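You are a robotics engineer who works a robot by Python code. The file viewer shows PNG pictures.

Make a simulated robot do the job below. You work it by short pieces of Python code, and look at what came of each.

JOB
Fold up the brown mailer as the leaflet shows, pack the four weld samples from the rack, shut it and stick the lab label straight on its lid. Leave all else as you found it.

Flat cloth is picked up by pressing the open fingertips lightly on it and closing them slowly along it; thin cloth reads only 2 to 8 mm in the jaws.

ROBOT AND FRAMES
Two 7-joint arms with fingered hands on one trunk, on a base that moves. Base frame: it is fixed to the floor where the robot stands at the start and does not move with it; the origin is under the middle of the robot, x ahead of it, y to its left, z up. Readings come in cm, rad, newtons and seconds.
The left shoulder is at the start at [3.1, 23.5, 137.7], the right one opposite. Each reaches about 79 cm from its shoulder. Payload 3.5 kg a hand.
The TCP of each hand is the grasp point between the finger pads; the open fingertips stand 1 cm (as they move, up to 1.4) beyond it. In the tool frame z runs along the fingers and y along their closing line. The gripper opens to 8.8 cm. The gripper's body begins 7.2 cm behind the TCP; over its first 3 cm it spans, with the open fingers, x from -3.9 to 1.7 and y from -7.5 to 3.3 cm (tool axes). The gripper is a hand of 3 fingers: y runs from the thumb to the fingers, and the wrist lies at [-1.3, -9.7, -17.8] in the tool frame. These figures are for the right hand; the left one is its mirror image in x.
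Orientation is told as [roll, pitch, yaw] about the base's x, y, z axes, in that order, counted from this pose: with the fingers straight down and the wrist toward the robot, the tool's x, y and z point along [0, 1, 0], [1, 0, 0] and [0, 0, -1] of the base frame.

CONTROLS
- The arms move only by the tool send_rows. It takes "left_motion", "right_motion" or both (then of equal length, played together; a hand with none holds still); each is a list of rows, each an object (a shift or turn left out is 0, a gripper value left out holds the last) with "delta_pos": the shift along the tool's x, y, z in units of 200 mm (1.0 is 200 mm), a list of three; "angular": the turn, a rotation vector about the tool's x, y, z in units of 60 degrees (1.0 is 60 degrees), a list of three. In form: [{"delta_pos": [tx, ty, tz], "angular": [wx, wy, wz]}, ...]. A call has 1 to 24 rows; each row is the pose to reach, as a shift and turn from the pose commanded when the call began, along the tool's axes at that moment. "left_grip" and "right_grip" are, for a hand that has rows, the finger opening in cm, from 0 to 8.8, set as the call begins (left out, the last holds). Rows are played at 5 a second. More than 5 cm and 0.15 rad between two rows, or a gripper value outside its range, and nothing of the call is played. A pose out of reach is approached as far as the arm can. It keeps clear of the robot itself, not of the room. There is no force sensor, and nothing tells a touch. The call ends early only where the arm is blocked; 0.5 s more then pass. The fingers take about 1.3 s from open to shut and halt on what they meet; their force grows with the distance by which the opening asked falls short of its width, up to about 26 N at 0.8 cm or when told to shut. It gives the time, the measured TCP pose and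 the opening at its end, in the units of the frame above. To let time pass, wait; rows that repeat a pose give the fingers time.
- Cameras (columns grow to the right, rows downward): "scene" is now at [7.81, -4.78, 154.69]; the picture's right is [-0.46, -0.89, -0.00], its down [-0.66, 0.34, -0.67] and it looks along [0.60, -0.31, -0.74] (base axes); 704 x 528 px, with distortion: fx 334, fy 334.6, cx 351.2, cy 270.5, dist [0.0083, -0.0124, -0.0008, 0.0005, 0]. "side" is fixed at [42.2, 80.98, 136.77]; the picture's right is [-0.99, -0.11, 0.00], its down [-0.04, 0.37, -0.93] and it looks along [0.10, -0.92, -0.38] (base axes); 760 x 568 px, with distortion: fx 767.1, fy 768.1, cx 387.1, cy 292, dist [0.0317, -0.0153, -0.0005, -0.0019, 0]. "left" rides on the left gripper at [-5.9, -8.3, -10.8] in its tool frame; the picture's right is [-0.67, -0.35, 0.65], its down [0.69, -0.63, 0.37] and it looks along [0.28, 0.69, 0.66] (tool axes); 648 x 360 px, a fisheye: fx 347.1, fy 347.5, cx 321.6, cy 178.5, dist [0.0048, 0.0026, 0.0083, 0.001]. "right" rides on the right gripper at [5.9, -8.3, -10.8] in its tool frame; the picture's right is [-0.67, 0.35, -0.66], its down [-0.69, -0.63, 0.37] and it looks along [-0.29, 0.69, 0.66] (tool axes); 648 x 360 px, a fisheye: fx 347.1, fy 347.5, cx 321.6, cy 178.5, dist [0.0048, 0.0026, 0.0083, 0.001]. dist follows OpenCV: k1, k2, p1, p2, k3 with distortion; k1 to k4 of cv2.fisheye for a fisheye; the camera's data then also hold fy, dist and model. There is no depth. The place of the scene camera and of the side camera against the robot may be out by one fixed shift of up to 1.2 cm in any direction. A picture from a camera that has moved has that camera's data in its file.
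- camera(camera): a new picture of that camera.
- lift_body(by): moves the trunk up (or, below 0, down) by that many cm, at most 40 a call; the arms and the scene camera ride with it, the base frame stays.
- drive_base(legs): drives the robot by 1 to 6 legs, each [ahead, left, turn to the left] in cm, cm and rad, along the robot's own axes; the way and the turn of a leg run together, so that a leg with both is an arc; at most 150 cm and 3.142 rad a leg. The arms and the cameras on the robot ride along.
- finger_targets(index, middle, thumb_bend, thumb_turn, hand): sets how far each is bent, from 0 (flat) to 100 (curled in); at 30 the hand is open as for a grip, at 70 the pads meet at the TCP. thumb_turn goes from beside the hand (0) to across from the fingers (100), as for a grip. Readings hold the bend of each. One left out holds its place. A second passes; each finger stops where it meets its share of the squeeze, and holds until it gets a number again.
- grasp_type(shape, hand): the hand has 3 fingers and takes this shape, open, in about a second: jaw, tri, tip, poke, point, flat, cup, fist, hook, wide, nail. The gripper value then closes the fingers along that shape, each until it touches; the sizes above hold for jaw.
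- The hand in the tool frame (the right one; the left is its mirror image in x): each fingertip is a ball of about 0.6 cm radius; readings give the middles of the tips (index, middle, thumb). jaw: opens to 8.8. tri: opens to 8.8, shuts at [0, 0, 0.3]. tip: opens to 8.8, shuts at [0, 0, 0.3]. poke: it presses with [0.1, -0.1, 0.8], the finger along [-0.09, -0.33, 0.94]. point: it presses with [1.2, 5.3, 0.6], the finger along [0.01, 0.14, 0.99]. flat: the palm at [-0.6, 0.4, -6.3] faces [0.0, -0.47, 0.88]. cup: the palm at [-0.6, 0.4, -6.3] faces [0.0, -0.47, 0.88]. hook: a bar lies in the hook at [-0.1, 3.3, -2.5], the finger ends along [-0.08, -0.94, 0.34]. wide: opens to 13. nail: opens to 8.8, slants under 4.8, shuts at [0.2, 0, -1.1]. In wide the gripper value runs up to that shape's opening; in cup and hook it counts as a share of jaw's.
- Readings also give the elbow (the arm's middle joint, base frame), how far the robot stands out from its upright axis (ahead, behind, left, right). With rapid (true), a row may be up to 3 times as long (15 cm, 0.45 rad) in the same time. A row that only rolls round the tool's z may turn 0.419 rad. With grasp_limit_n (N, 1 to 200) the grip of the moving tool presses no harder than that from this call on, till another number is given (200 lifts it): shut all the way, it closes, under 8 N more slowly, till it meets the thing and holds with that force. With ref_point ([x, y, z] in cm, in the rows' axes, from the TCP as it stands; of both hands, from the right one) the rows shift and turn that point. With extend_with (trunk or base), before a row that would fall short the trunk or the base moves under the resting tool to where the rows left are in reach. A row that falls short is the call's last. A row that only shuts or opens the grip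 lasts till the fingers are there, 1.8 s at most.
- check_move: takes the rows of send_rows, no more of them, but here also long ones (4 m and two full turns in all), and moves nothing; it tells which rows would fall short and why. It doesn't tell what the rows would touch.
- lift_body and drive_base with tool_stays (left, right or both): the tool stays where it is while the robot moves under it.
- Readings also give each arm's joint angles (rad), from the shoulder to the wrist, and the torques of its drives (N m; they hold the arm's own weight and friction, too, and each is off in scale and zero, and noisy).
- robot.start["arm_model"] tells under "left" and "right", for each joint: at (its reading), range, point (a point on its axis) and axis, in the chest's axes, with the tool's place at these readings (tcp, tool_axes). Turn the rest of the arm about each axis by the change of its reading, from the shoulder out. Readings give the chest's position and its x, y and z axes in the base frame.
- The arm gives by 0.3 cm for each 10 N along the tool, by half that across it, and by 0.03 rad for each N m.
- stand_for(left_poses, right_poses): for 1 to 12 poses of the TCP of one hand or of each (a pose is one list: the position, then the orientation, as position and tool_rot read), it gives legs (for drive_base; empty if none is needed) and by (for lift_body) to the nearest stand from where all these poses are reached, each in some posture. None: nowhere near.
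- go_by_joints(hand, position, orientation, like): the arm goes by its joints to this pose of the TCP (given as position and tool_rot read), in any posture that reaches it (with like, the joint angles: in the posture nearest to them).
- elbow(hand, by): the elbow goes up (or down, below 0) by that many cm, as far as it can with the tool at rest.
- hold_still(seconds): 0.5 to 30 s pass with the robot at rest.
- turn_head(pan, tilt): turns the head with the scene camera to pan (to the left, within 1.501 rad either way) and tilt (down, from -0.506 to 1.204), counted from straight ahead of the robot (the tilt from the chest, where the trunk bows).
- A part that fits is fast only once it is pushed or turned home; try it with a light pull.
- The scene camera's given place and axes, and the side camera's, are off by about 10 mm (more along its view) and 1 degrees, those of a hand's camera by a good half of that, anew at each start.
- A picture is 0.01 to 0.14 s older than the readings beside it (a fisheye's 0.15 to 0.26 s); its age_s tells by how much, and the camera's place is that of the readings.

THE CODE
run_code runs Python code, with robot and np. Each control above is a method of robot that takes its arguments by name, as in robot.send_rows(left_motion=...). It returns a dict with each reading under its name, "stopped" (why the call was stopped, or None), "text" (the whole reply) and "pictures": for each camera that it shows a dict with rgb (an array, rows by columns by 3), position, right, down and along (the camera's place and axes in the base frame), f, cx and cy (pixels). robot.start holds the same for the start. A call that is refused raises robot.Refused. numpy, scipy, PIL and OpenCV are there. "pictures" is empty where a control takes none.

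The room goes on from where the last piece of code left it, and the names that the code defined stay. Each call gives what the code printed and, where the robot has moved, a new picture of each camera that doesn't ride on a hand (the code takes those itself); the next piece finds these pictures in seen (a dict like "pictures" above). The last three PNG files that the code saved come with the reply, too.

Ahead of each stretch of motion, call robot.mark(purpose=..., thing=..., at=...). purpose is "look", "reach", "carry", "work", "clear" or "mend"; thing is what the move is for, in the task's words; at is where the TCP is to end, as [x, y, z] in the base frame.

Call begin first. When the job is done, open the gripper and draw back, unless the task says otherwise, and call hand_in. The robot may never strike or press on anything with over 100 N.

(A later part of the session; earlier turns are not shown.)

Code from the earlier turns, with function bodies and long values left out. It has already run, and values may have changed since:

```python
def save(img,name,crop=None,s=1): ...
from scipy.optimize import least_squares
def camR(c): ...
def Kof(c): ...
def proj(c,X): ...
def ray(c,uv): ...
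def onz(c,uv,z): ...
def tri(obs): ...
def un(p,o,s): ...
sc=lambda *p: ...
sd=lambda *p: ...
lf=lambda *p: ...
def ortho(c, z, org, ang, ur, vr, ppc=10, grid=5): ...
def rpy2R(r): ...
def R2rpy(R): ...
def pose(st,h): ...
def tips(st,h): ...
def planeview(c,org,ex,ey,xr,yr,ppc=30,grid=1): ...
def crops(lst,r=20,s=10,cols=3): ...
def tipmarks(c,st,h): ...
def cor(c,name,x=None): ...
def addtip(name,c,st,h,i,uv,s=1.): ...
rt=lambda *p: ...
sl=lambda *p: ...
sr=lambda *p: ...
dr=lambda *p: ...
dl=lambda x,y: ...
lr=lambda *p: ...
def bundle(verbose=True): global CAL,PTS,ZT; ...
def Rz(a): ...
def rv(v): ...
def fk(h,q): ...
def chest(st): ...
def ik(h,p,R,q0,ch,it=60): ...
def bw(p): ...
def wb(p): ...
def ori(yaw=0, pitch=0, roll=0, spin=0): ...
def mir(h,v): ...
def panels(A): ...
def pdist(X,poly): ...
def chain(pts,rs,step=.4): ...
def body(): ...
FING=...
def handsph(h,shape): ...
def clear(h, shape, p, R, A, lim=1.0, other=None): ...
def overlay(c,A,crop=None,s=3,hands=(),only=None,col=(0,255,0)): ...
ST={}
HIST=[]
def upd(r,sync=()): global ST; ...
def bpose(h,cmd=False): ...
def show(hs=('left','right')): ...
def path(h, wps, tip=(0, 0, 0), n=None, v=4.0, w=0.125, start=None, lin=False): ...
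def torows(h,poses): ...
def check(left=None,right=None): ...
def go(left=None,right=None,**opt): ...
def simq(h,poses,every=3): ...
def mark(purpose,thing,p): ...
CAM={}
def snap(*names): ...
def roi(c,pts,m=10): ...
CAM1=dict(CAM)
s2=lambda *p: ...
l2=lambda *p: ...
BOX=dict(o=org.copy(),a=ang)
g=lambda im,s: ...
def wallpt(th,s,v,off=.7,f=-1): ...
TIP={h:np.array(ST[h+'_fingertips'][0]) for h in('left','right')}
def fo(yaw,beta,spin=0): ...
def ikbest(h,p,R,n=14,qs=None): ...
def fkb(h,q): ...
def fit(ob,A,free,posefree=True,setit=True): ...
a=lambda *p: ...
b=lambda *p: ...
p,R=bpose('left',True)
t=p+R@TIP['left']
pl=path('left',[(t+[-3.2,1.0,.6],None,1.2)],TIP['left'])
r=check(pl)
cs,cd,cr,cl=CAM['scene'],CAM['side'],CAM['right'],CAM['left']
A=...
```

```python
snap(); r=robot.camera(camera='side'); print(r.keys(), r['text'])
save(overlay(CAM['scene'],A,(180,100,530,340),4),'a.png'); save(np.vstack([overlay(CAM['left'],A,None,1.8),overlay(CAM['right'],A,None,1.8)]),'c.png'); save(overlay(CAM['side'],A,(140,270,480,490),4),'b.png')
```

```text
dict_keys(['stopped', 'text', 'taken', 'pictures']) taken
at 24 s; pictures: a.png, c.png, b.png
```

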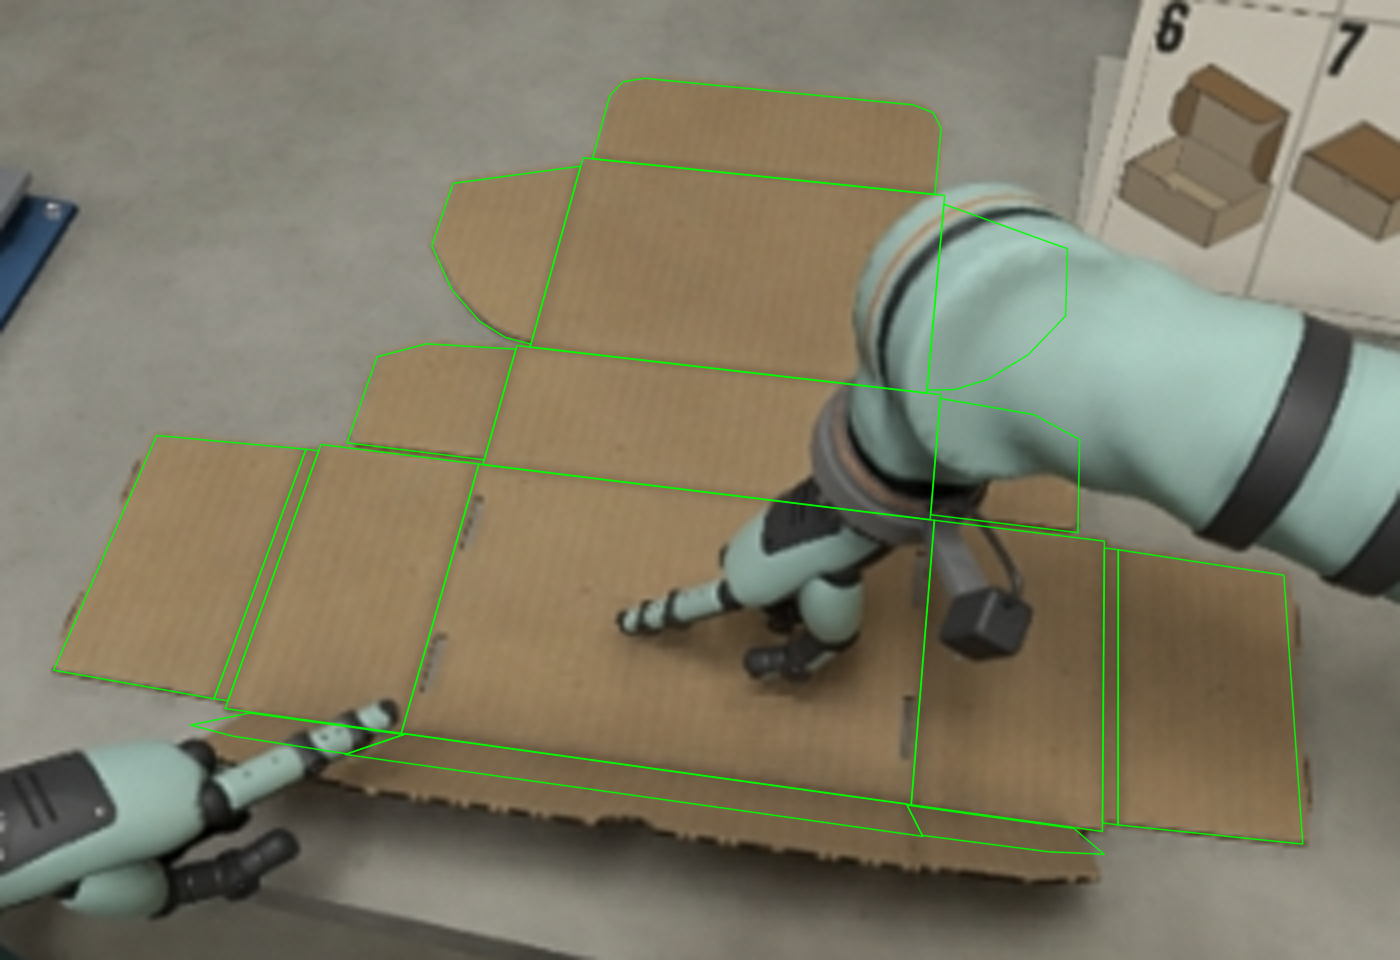

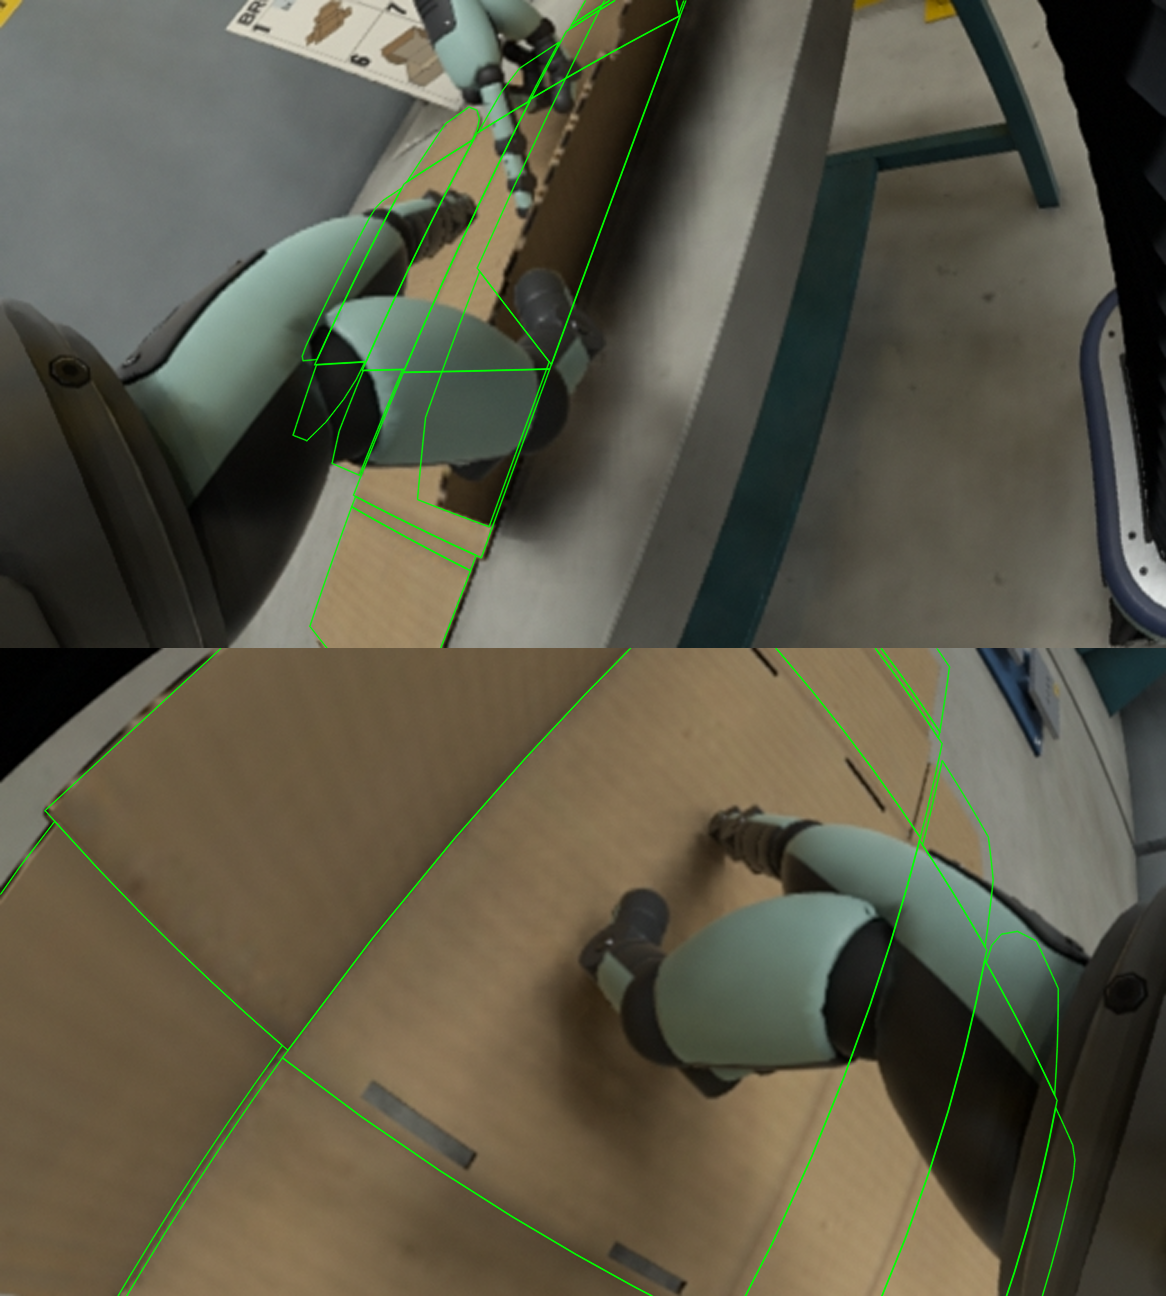

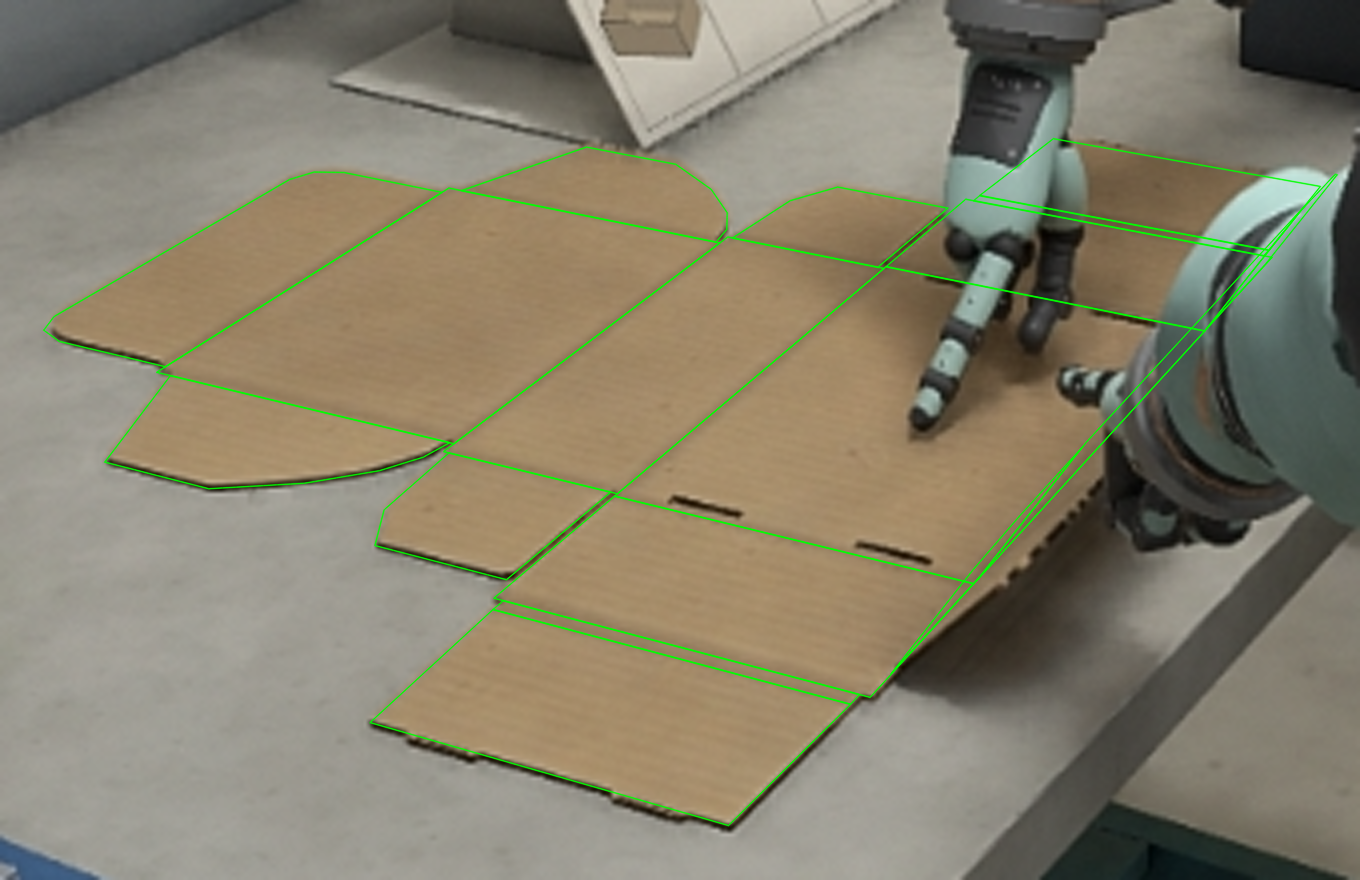

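```python
A['F']=44
TIP={h:np.array(ST[h+'_fingertips'][0]) for h in('left','right')}
print('shoulders',fkb('left',ST['left_joint angles'])[2][1],fkb('right',ST['right_joint angles'])[2][1])
pr=path('right',[((3.5,-1,3.2),ori(88,0),2)],n=6)
pl=path('left',[((-18.0,10,5.5),ori(-66,-8),2)],TIP['left'],n=6)
for a_,b_ in zip(pl,pr): print(clear('left','long',*a_,A,1.5),clear('right','long',*b_,A,1.0))
r=check(pl,pr)
if 'short' not in r['text']:
    mark('mend','front wall of the mailer',pl[-1][0]); go(pl,pr)
    upd(robot.grasp_type(shape='jaw',hand='right')); upd(robot.grasp_type(shape='flat',hand='left')); show()
    snap(); save(np.vstack([overlay(CAM['left'],A,None,1.8),overlay(CAM['right'],A,None,1.8)]),'c.png')
```

```text
shoulders [-43.01  17.29  36.11] [-34.58 -29.62  36.38]
['index-F 0.6'] ['index-base 0.2', 'index-table 0.4']
['index-F 0.8'] []
[] []
[] []
[] []
[] []
check n=6: every row is in reach
left fingertips at the last pose, as now bent (base frame): [[42.2, -11.6, 85.9], [42.3, -2.2, 86.8], [40.3, -5.9, 84.8]]
right fingertips at the last pose, as now bent (base frame): [[62.0, -20.7, 86.6], [59.6, -29.8, 88.4], [58.6, -26.0, 85.8]]
left flat tcp [-21.19  17.58   1.77] err [0.06 0.21 0.03] 0.003 w 0.0 bend [0.0, 4.0, 35.0, 29.0]
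   tips [[-18.94, 10.11, 4.92], [-16.93, 10.4, 4.05], [-22.7, 12.37, 6.33]] tool [[-0.97, 8.1, -2.05], [0.99, 8.53, -1.11], [-3.49, 4.74, -3.94]] 
   q [1.344, 1.515, -2.103, 2.337, 0.49, -0.024, 0.426] elbow [-35.17  45.62  39.41]
right jaw tcp [ 3.61 -0.79  3.15] err [ 0.11  0.21 -0.05] 0.005 w 8.57 bend [31.0, 30.0, 33.0, 97.0]
   tips [[3.31, 4.22, 3.03], [4.74, 4.2, 2.86], [3.38, -5.78, 3.04]] tool [[0.49, 4.99, 0.14], [-0.94, 5.03, 0.3], [0.04, -5.0, 0.1]] 
   q [0.904, 0.513, -0.785, 1.546, 1.573, -1.346, -0.098] elbow [-10.85 -35.21  18.49]
at 29 s; pictures: scene, side, c.png
```

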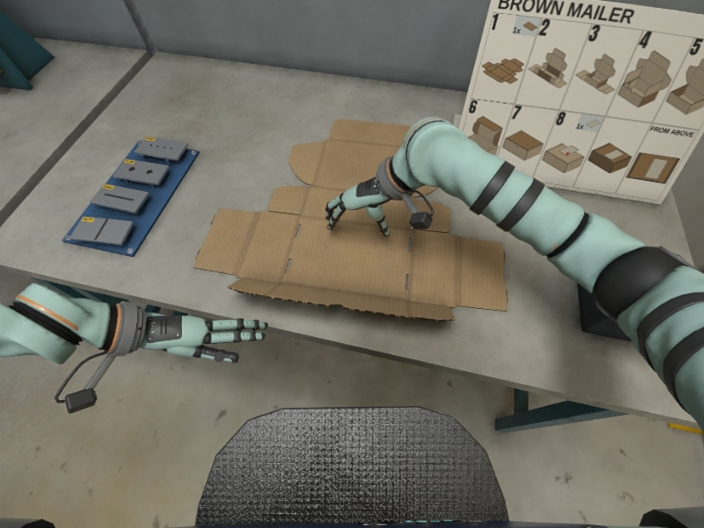

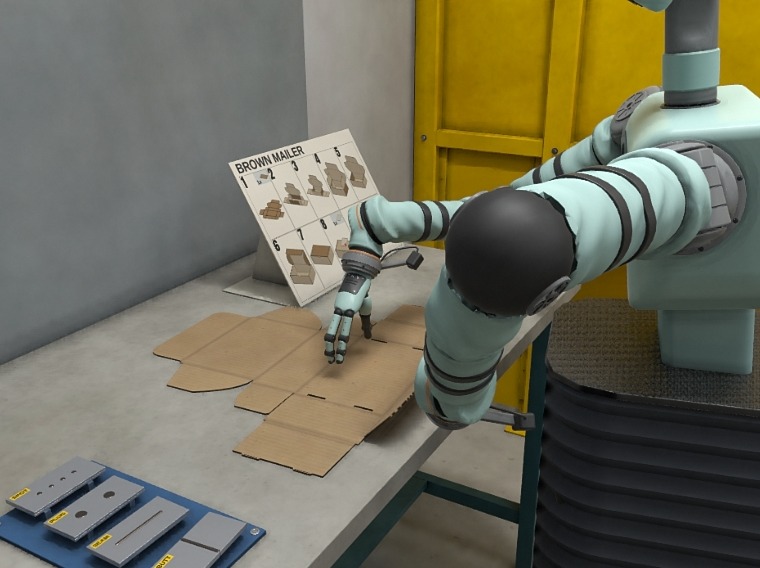

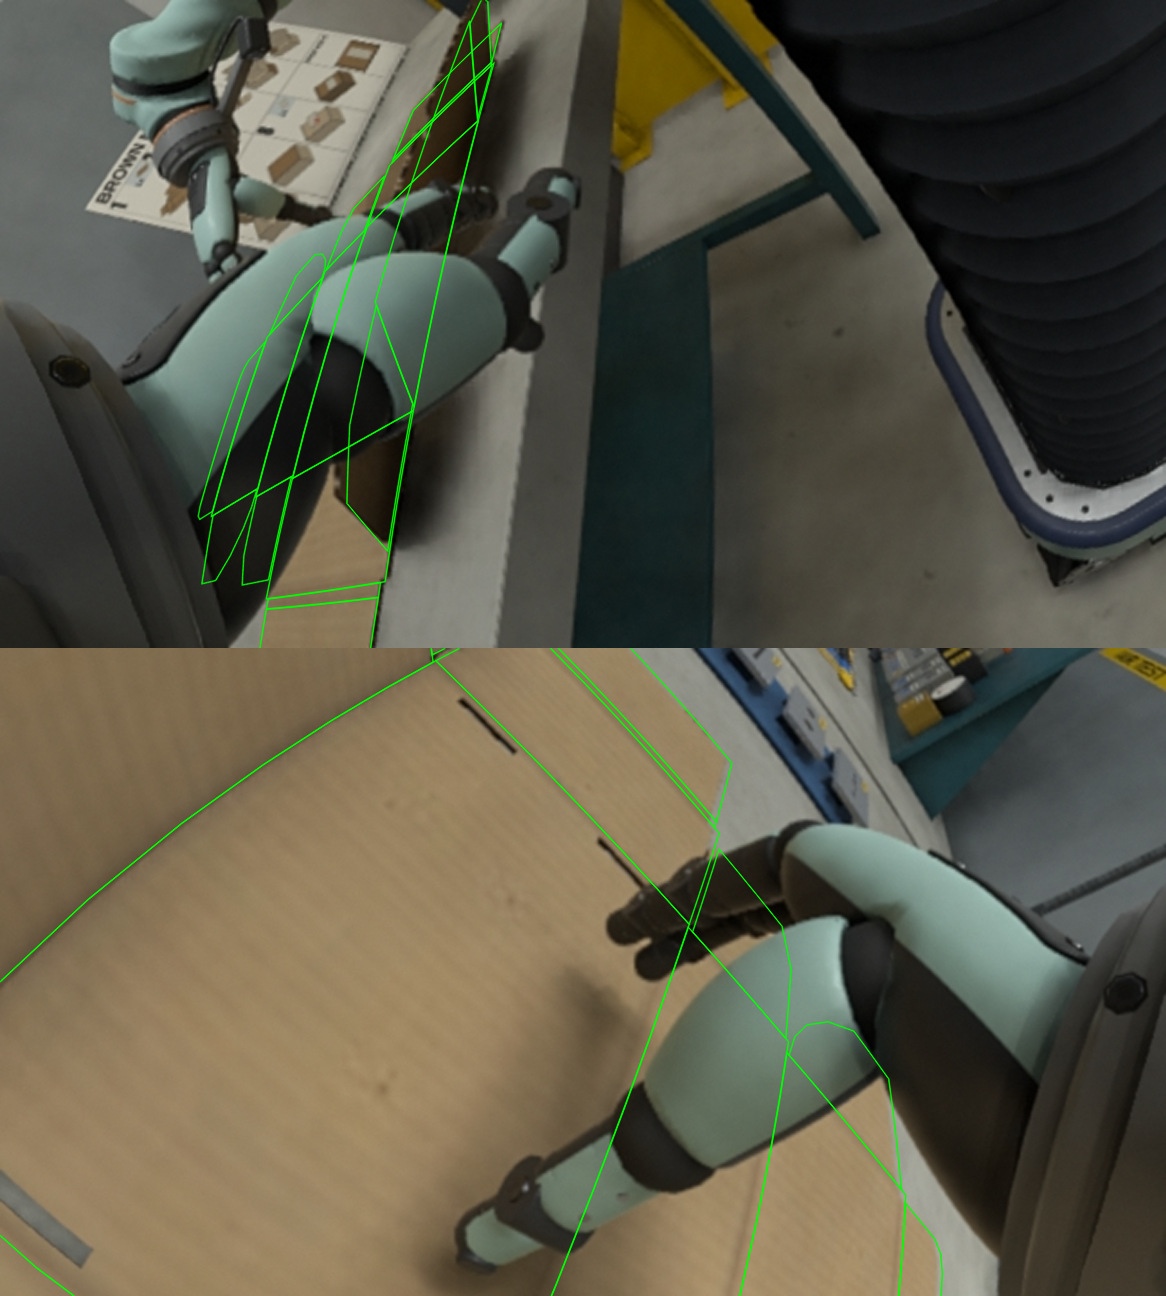

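```python
print(tri([(CAM1['scene'],(279,408)),(CAM1['side'],(549,372))]),wb(onz(CAM1['scene'],[(198,510),(215,457),(248,420),(279,408),(420,406),(455,417),(487,452),(508,515)],93.3)))
FING['flat']=dict(index=FING['long']['index'],middle=[(-1.4,2.8,-6.5),(-1.2,6.1,-3.9),(-1.1,7.8,-2.5),(-1.0,8.9,-1.6)],thumb=[(.9,-2.2,-7.5),(2.6,.5,-6),(3.2,2.9,-4.9),(3.5,4.8,-4.1)])
MID={h:mir(h,(-1.0,8.9,-1.6)) for h in('left','right')}
def rob(p): 
    x,y,hd=ST['robot x, y, heading']; return (bw(p)-[x,y,0])@Rz(hd)
def trunk(h,shape,p,R):
    o=[]
    for k,S in handsph(h,shape).items():
        X=rob(p+S[:,:3]@R.T); q=np.maximum(np.abs(X[:,:2])-[9,7],0); d=np.hypot(np.maximum(np.linalg.norm(q,axis=1)-9,0),np.maximum(X[:,2]-94,0))-S[:,3]
        if d.min()<3: o.append('%s-trunk %.1f'%(k,d.min()))
    return o
print((onz(CAM1['scene'],[(198,510),(215,457),(248,420),(279,408),(420,406),(455,417),(487,452),(508,515)],93.3)-[10.91,-19.92,0])@Rz(-.149))
HR=ori(88,0); hp=np.array([3.6,-1,.05])
pr=path('right',[(hp+[0,0,1.0],HR,1.2),(hp,HR,.5)])
pl=path('left',[((-14.6,4.5,3.2),fo(-62,26),1.6)],MID['left'],n=len(pr))
W=[(wallpt(th,6.2,3.),fo(yaw,b),1.3) for th,yaw,b in[(42,-62,26),(60,-62,27),(80,-62,29),(100,-62,32),(120,-62,36),(135,-62,39),(148,-62,42)]]
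pl2=path('left',W,MID['left'],start=pl[-1])
for p,R in pl+pl2:
    t=p+R@MID['left']; th=max(44,np.degrees(np.arctan2(t[2]+.1,-t[0]-7.5))+6.4)
    print(t,round(th),clear('left','flat',p,R,{'F':th},.6,('right','jaw')+pr[-1]),trunk('left','flat',p,R),[x for x in clear('right','jaw',*pr[-1],{'F':th},1.) if 'base' not in x and 'table' not in x])
r=check(pl+pl2,pr)
```

```text
(array([ 30.09, -14.18,  88.55]), [0.4412490131132289, 0.4412490131132179]) [[-38.76   8.25  12.98]
 [-34.18   8.17  12.98]
 [-30.26   5.84  12.98]
 [-28.57   2.83  12.98]
 [-25.99 -12.46  12.98]
 [-26.52 -16.26  12.98]
 [-29.38 -19.54  12.98]
 [-34.51 -21.34  12.98]]
[[  8.92  14.68  93.3 ]
 [ 13.42  13.79  93.3 ]
 [ 16.86  10.8   93.3 ]
 [ 17.99   7.54  93.3 ]
 [ 17.83  -7.96  93.3 ]
 [ 16.64 -11.61  93.3 ]
 [ 13.24 -14.33  93.3 ]
 [  7.88 -15.2   93.3 ]]
[-16.28   8.57   4.22] 44 [] [] []
[-15.72   7.21   3.88] 44 [] [] []
[-15.16   5.86   3.54] 44 [] [] []
[-14.6   4.5   3.2] 44 [] [] []
[-13.55   3.45   3.29] 44 [] [] []
[-12.57   3.     3.53] 44 ['middle-F -0.1'] [] []
[-11.69   3.     4.42] 54 ['middle-F -0.1'] [] []
[-10.7    3.     5.26] 66 ['middle-F -0.0'] [] []
[-9.53  3.    5.82] 77 ['middle-F -0.0'] [] []
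[-8.29  3.    6.04] 89 ['middle-F -0.0'] [] []
[-7.01  3.    6.13] 101 ['middle-F -0.0'] [] []
[-5.75  3.    5.88] 113 ['middle-F -0.0'] [] []
[-4.57  3.    5.42] 124 ['middle-F -0.0'] [] []
[-3.51  3.    4.7 ] 136 ['middle-F -0.0'] [] []
[-2.61  3.    3.78] 148 ['middle-F -0.0'] [] []
check n=15: every row is in reach
left fingertips at the last pose, as now bent (base frame): [[52.5, -22.7, 84.7], [54.4, -22.8, 83.8], [49.5, -19.9, 86.8]]
right fingertips at the last pose, as now bent (base frame): [[60.5, -24.2, 80.2], [61.8, -24.7, 80.1], [57.4, -33.7, 80.3]]
at 29 s; pictures: scene, side
```

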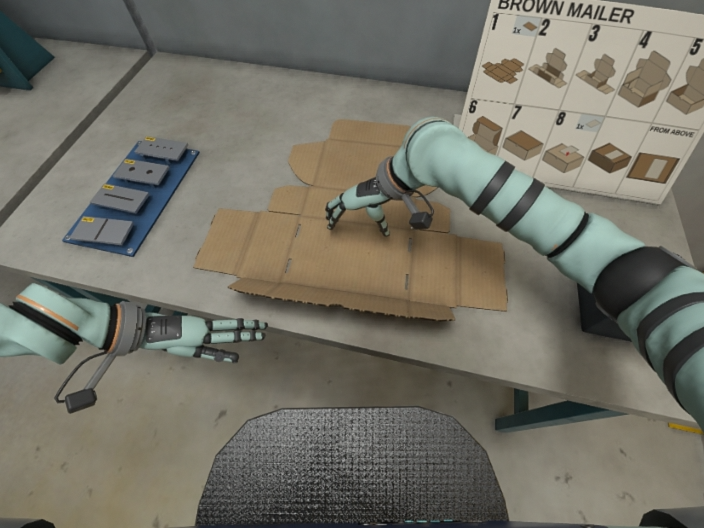

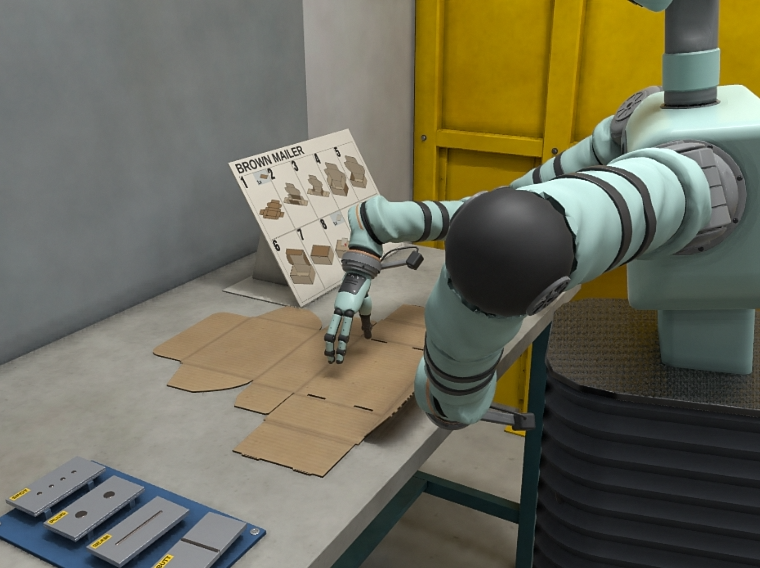

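```python
t0=ST['right_joint torques']
mark('reach','front wall of the mailer',pl[-1][0]); go(pl,pr); show(); print(t0,ST['right_joint torques'])
def force(h,t1,t0,pt=None):
    ch=chest(ST); p,R,pts,axs=fk(h,ST[h+'_joint angles']); J=np.cross(axs,(p if pt is None else p+R@pt)-pts)/100
    F=np.linalg.lstsq(J,-(np.array(t1)-np.array(t0)),rcond=None)[0]; return (ch[1]@F)@Rz(BOX['a'])
print('F on right',force('right',ST['right_joint torques'],t0))
```

```text
left flat tcp [-19.18  11.57  -0.16] err [0.23 0.13 0.03] 0.003 w 0.0 bend [0.0, 0.0, 32.0, 0.0]
   tips [[-16.5, 4.48, 3.49], [-14.53, 4.6, 3.33], [-20.39, 6.47, 4.66]] tool [[-0.97, 8.1, -2.05], [0.83, 8.87, -1.73], [-3.46, 4.82, -3.92]] 
   q [0.89, 1.342, -1.595, 2.321, 0.436, -0.271, 0.609] elbow [-34.92  45.37  31.41]
right jaw tcp [ 3.73 -0.84  0.73] err [0.13 0.16 0.68] 0.028 w 8.57 bend [31.0, 30.0, 30.0, 97.0]
   tips [[3.44, 4.16, 0.73], [4.87, 4.15, 0.57], [3.49, -5.83, 0.5]] tool [[0.49, 4.99, 0.14], [-0.94, 5.03, 0.3], [0.04, -5.0, 0.1]] 
   q [0.86, 0.483, -0.782, 1.491, 1.534, -1.278, -0.192] elbow [-11.55 -34.7   17.59]
[10.0, 2.12, 3.76, 3.02, 0.14, 0.24, 0.03] [4.05, 1.92, -0.31, -0.13, -0.45, -0.85, -0.07]
F on right [-0.09 -2.17 14.48]
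at 31 s; pictures: scene, side
```

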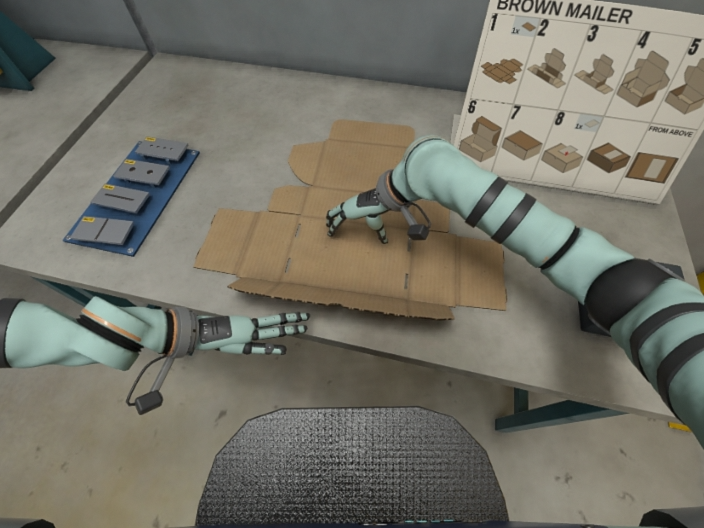

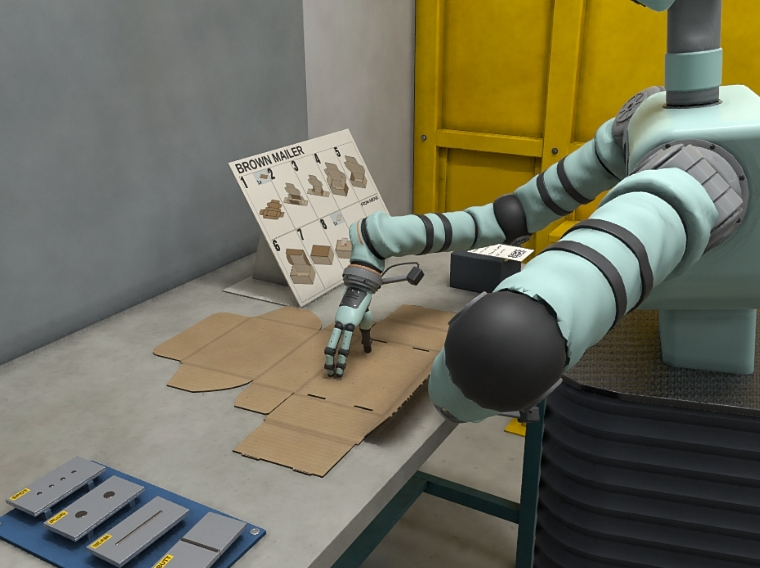

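```python
MID={h:mir(h,(-.85,8.87,-1.73)) for h in('left','right')}
FING['flat']['middle'][-1]=(-.85,8.87,-1.73)
W=[(wallpt(th,6.2,3.)+[-.15,-.15,0],fo(yaw,b),1.3) for th,yaw,b in[(42,-62,26),(60,-62,27),(80,-62,29),(100,-62,32),(120,-62,36),(135,-62,39),(148,-62,42)]]
pl2=path('left',W,MID['left']); pl2+=[pl2[-1]]
t0=ST['right_joint torques']
mark('work','front wall of the mailer',pl2[-1][0]); go(pl2); show(); print('dF on right',force('right',ST['right_joint torques'],t0),ST['left_joint torques'])
snap(); A['F']=148
save(overlay(CAM['scene'],A,(180,100,530,340),4),'a.png'); save(np.vstack([overlay(CAM['left'],A,None,1.8),overlay(CAM['right'],A,None,1.8)]),'c.png')
```

```text
left flat tcp [-7.86 10.44  3.07] err [-0.14  0.07  0.37] 0.031 w 0.0 bend [0.0, 0.0, 32.0, 0.0]
   tips [[-5.02, 2.7, 4.73], [-3.13, 2.43, 4.6], [-8.7, 4.4, 6.74]] tool [[-0.97, 8.1, -2.05], [0.59, 9.2, -1.97], [-3.46, 4.82, -3.92]] 
   q [1.728, 0.988, -2.143, 2.039, 1.058, -0.232, 0.55] elbow [-20.07  36.45  42.31]
right jaw tcp [ 3.68 -0.86  0.73] err [0.08 0.14 0.68] 0.028 w 8.57 bend [31.0, 30.0, 30.0, 97.0]
   tips [[3.4, 4.15, 0.73], [4.9, 4.05, 0.58], [3.45, -5.85, 0.5]] tool [[0.49, 4.99, 0.14], [-1.02, 4.95, 0.29], [0.04, -5.0, 0.1]] 
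   q [0.859, 0.482, -0.782, 1.484, 1.534, -1.274, -0.197] elbow [-11.64 -35.04  17.35]
dF on right [-1.35 -2.57  0.02] [11.4, 4.04, 4.17, -3.15, -0.16, -0.16, 0.31]
at 34 s; pictures: scene, side, a.png, c.png
```

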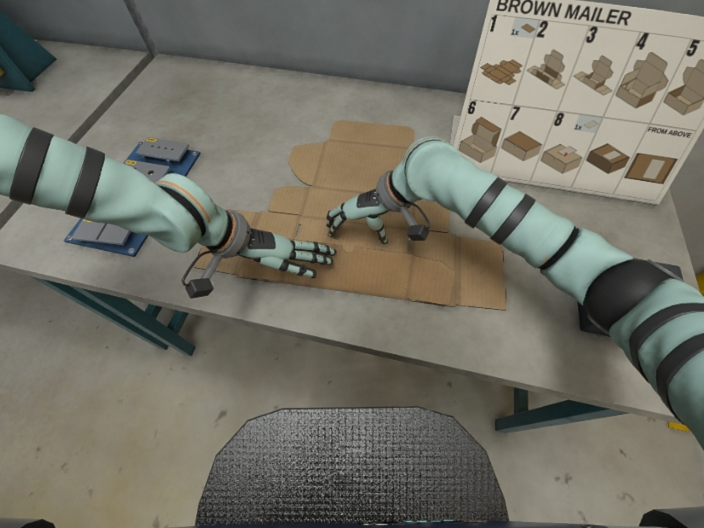

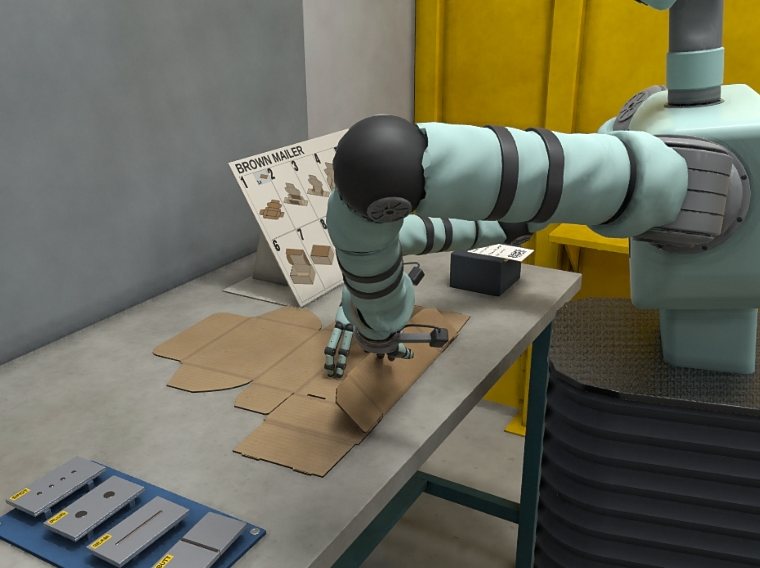

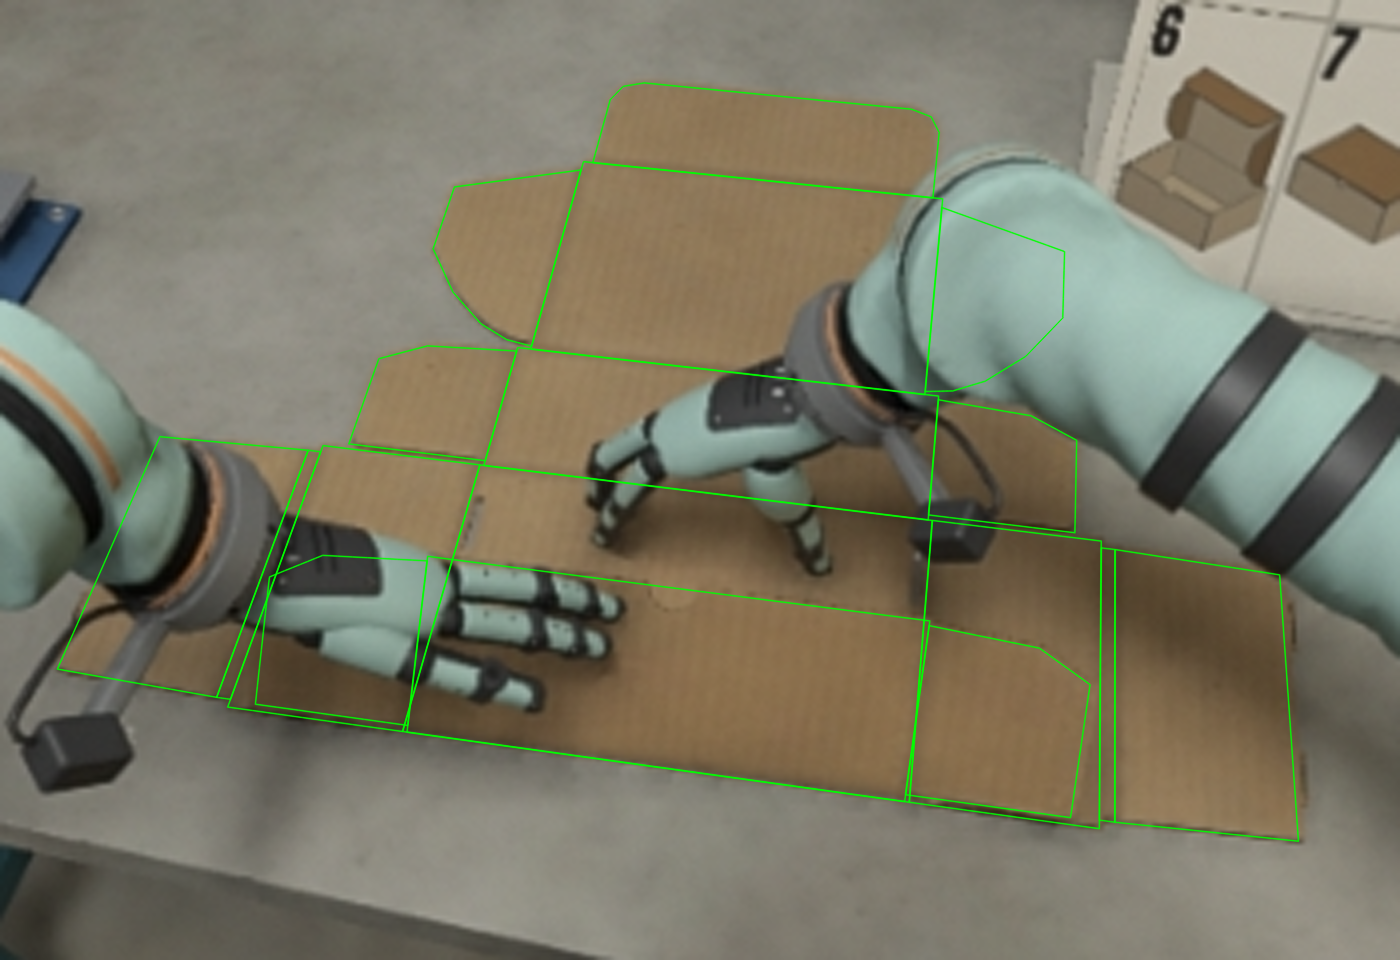

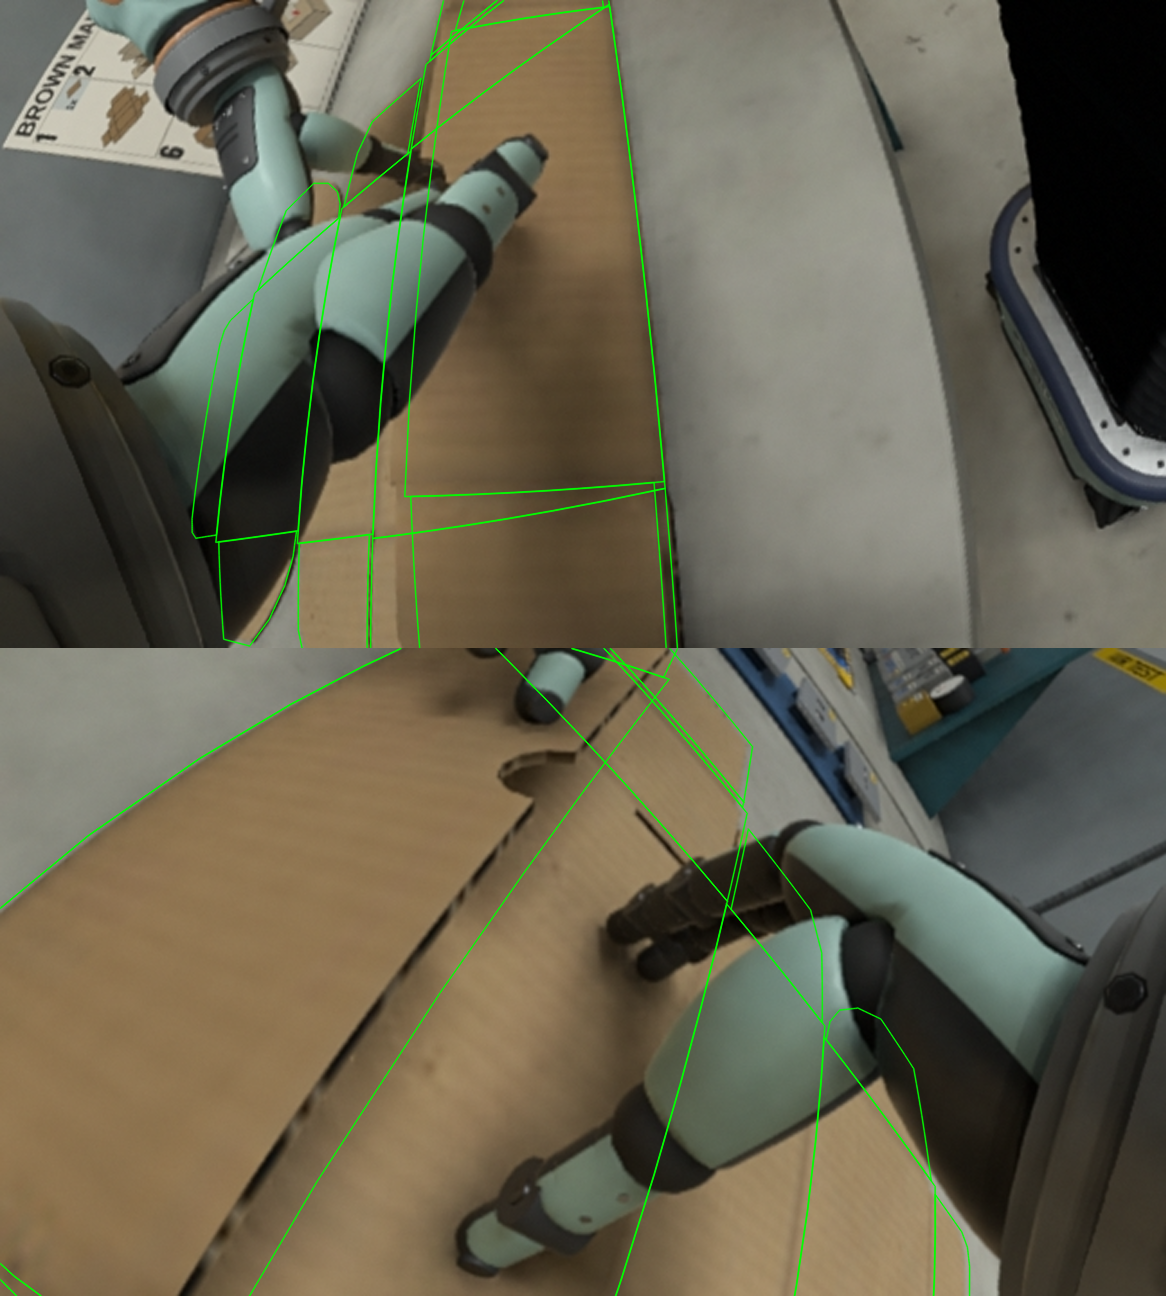

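```python
cr,cl=CAM['right'],CAM['left']
def edgefit(ob,A,key,rng):
    # ob: (cam, panel, i, j, pixel on edge i-j)
    best=[]
    for th in rng:
        PN=panels({**A,key:th}); e=0
        for c,n,i,j,uv in ob:
            Q=proj(c,bw(np.linspace(PN[n][i],PN[n][j],200))); e+=np.linalg.norm(Q-uv,axis=1).min()**2
        best.append((e**.5,th))
    return sorted(best)[:2]
print(edgefit([(cr,'F',2,3,l2(320,1088-648)),(cr,'F',2,3,l2(455,900-648))],A,'F',np.arange(120,160,.5)))
tl=ST['left_joint torques']; ql=ST['left_joint angles']
W=[(wallpt(th,6.2,3.)+[-.15,-.15,0],fo(yaw,b),1.8) for th,yaw,b in[(130,-62,39),(110,-62,35),(90,-62,32),(70,-62,29),(55,-62,28)]]
pl2=path('left',W,MID['left'])
mark('clear','front wall of the mailer',pl2[-1][0]); go(pl2); show(); print(ST['left_joint torques'])
snap(); A['F']=80
save(overlay(CAM['side'],A,(140,270,480,490),4),'a.png'); save(np.vstack([overlay(CAM['left'],A,None,1.8),overlay(CAM['right'],A,None,1.8)]),'c.png')
```

```text
[(np.float64(1.8512975201059618), np.float64(139.0)), (np.float64(3.6513806375142597), np.float64(139.5))]
left flat tcp [-16.44  10.14   1.51] err [0.05 0.23 0.15] 0.009 w 0.0 bend [0.0, 0.0, 32.0, 0.0]
   tips [[-13.78, 2.92, 4.91], [-11.8, 3.21, 4.41], [-17.64, 4.91, 6.18]] tool [[-0.97, 8.1, -2.05], [0.91, 8.67, -1.43], [-3.46, 4.82, -3.92]] 
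   q [1.105, 1.274, -1.702, 2.302, 0.522, -0.337, 0.695] elbow [-30.53  44.31  32.96]
right jaw tcp [ 3.73 -0.87  0.72] err [0.13 0.13 0.67] 0.026 w 7.79 bend [31.0, 30.0, 38.0, 97.0]
   tips [[3.44, 4.14, 0.71], [4.82, 4.11, 0.49], [3.53, -5.7, 0.57]] tool [[0.49, 4.99, 0.14], [-0.89, 5.01, 0.36], [0.01, -4.84, 0.03]] 
   q [0.86, 0.483, -0.784, 1.487, 1.534, -1.278, -0.194] elbow [-11.64 -35.04  17.35]
[8.16, 5.23, 3.14, 2.22, -0.15, 0.29, 0.01]
at 36 s; pictures: scene, side, a.png, c.png
```

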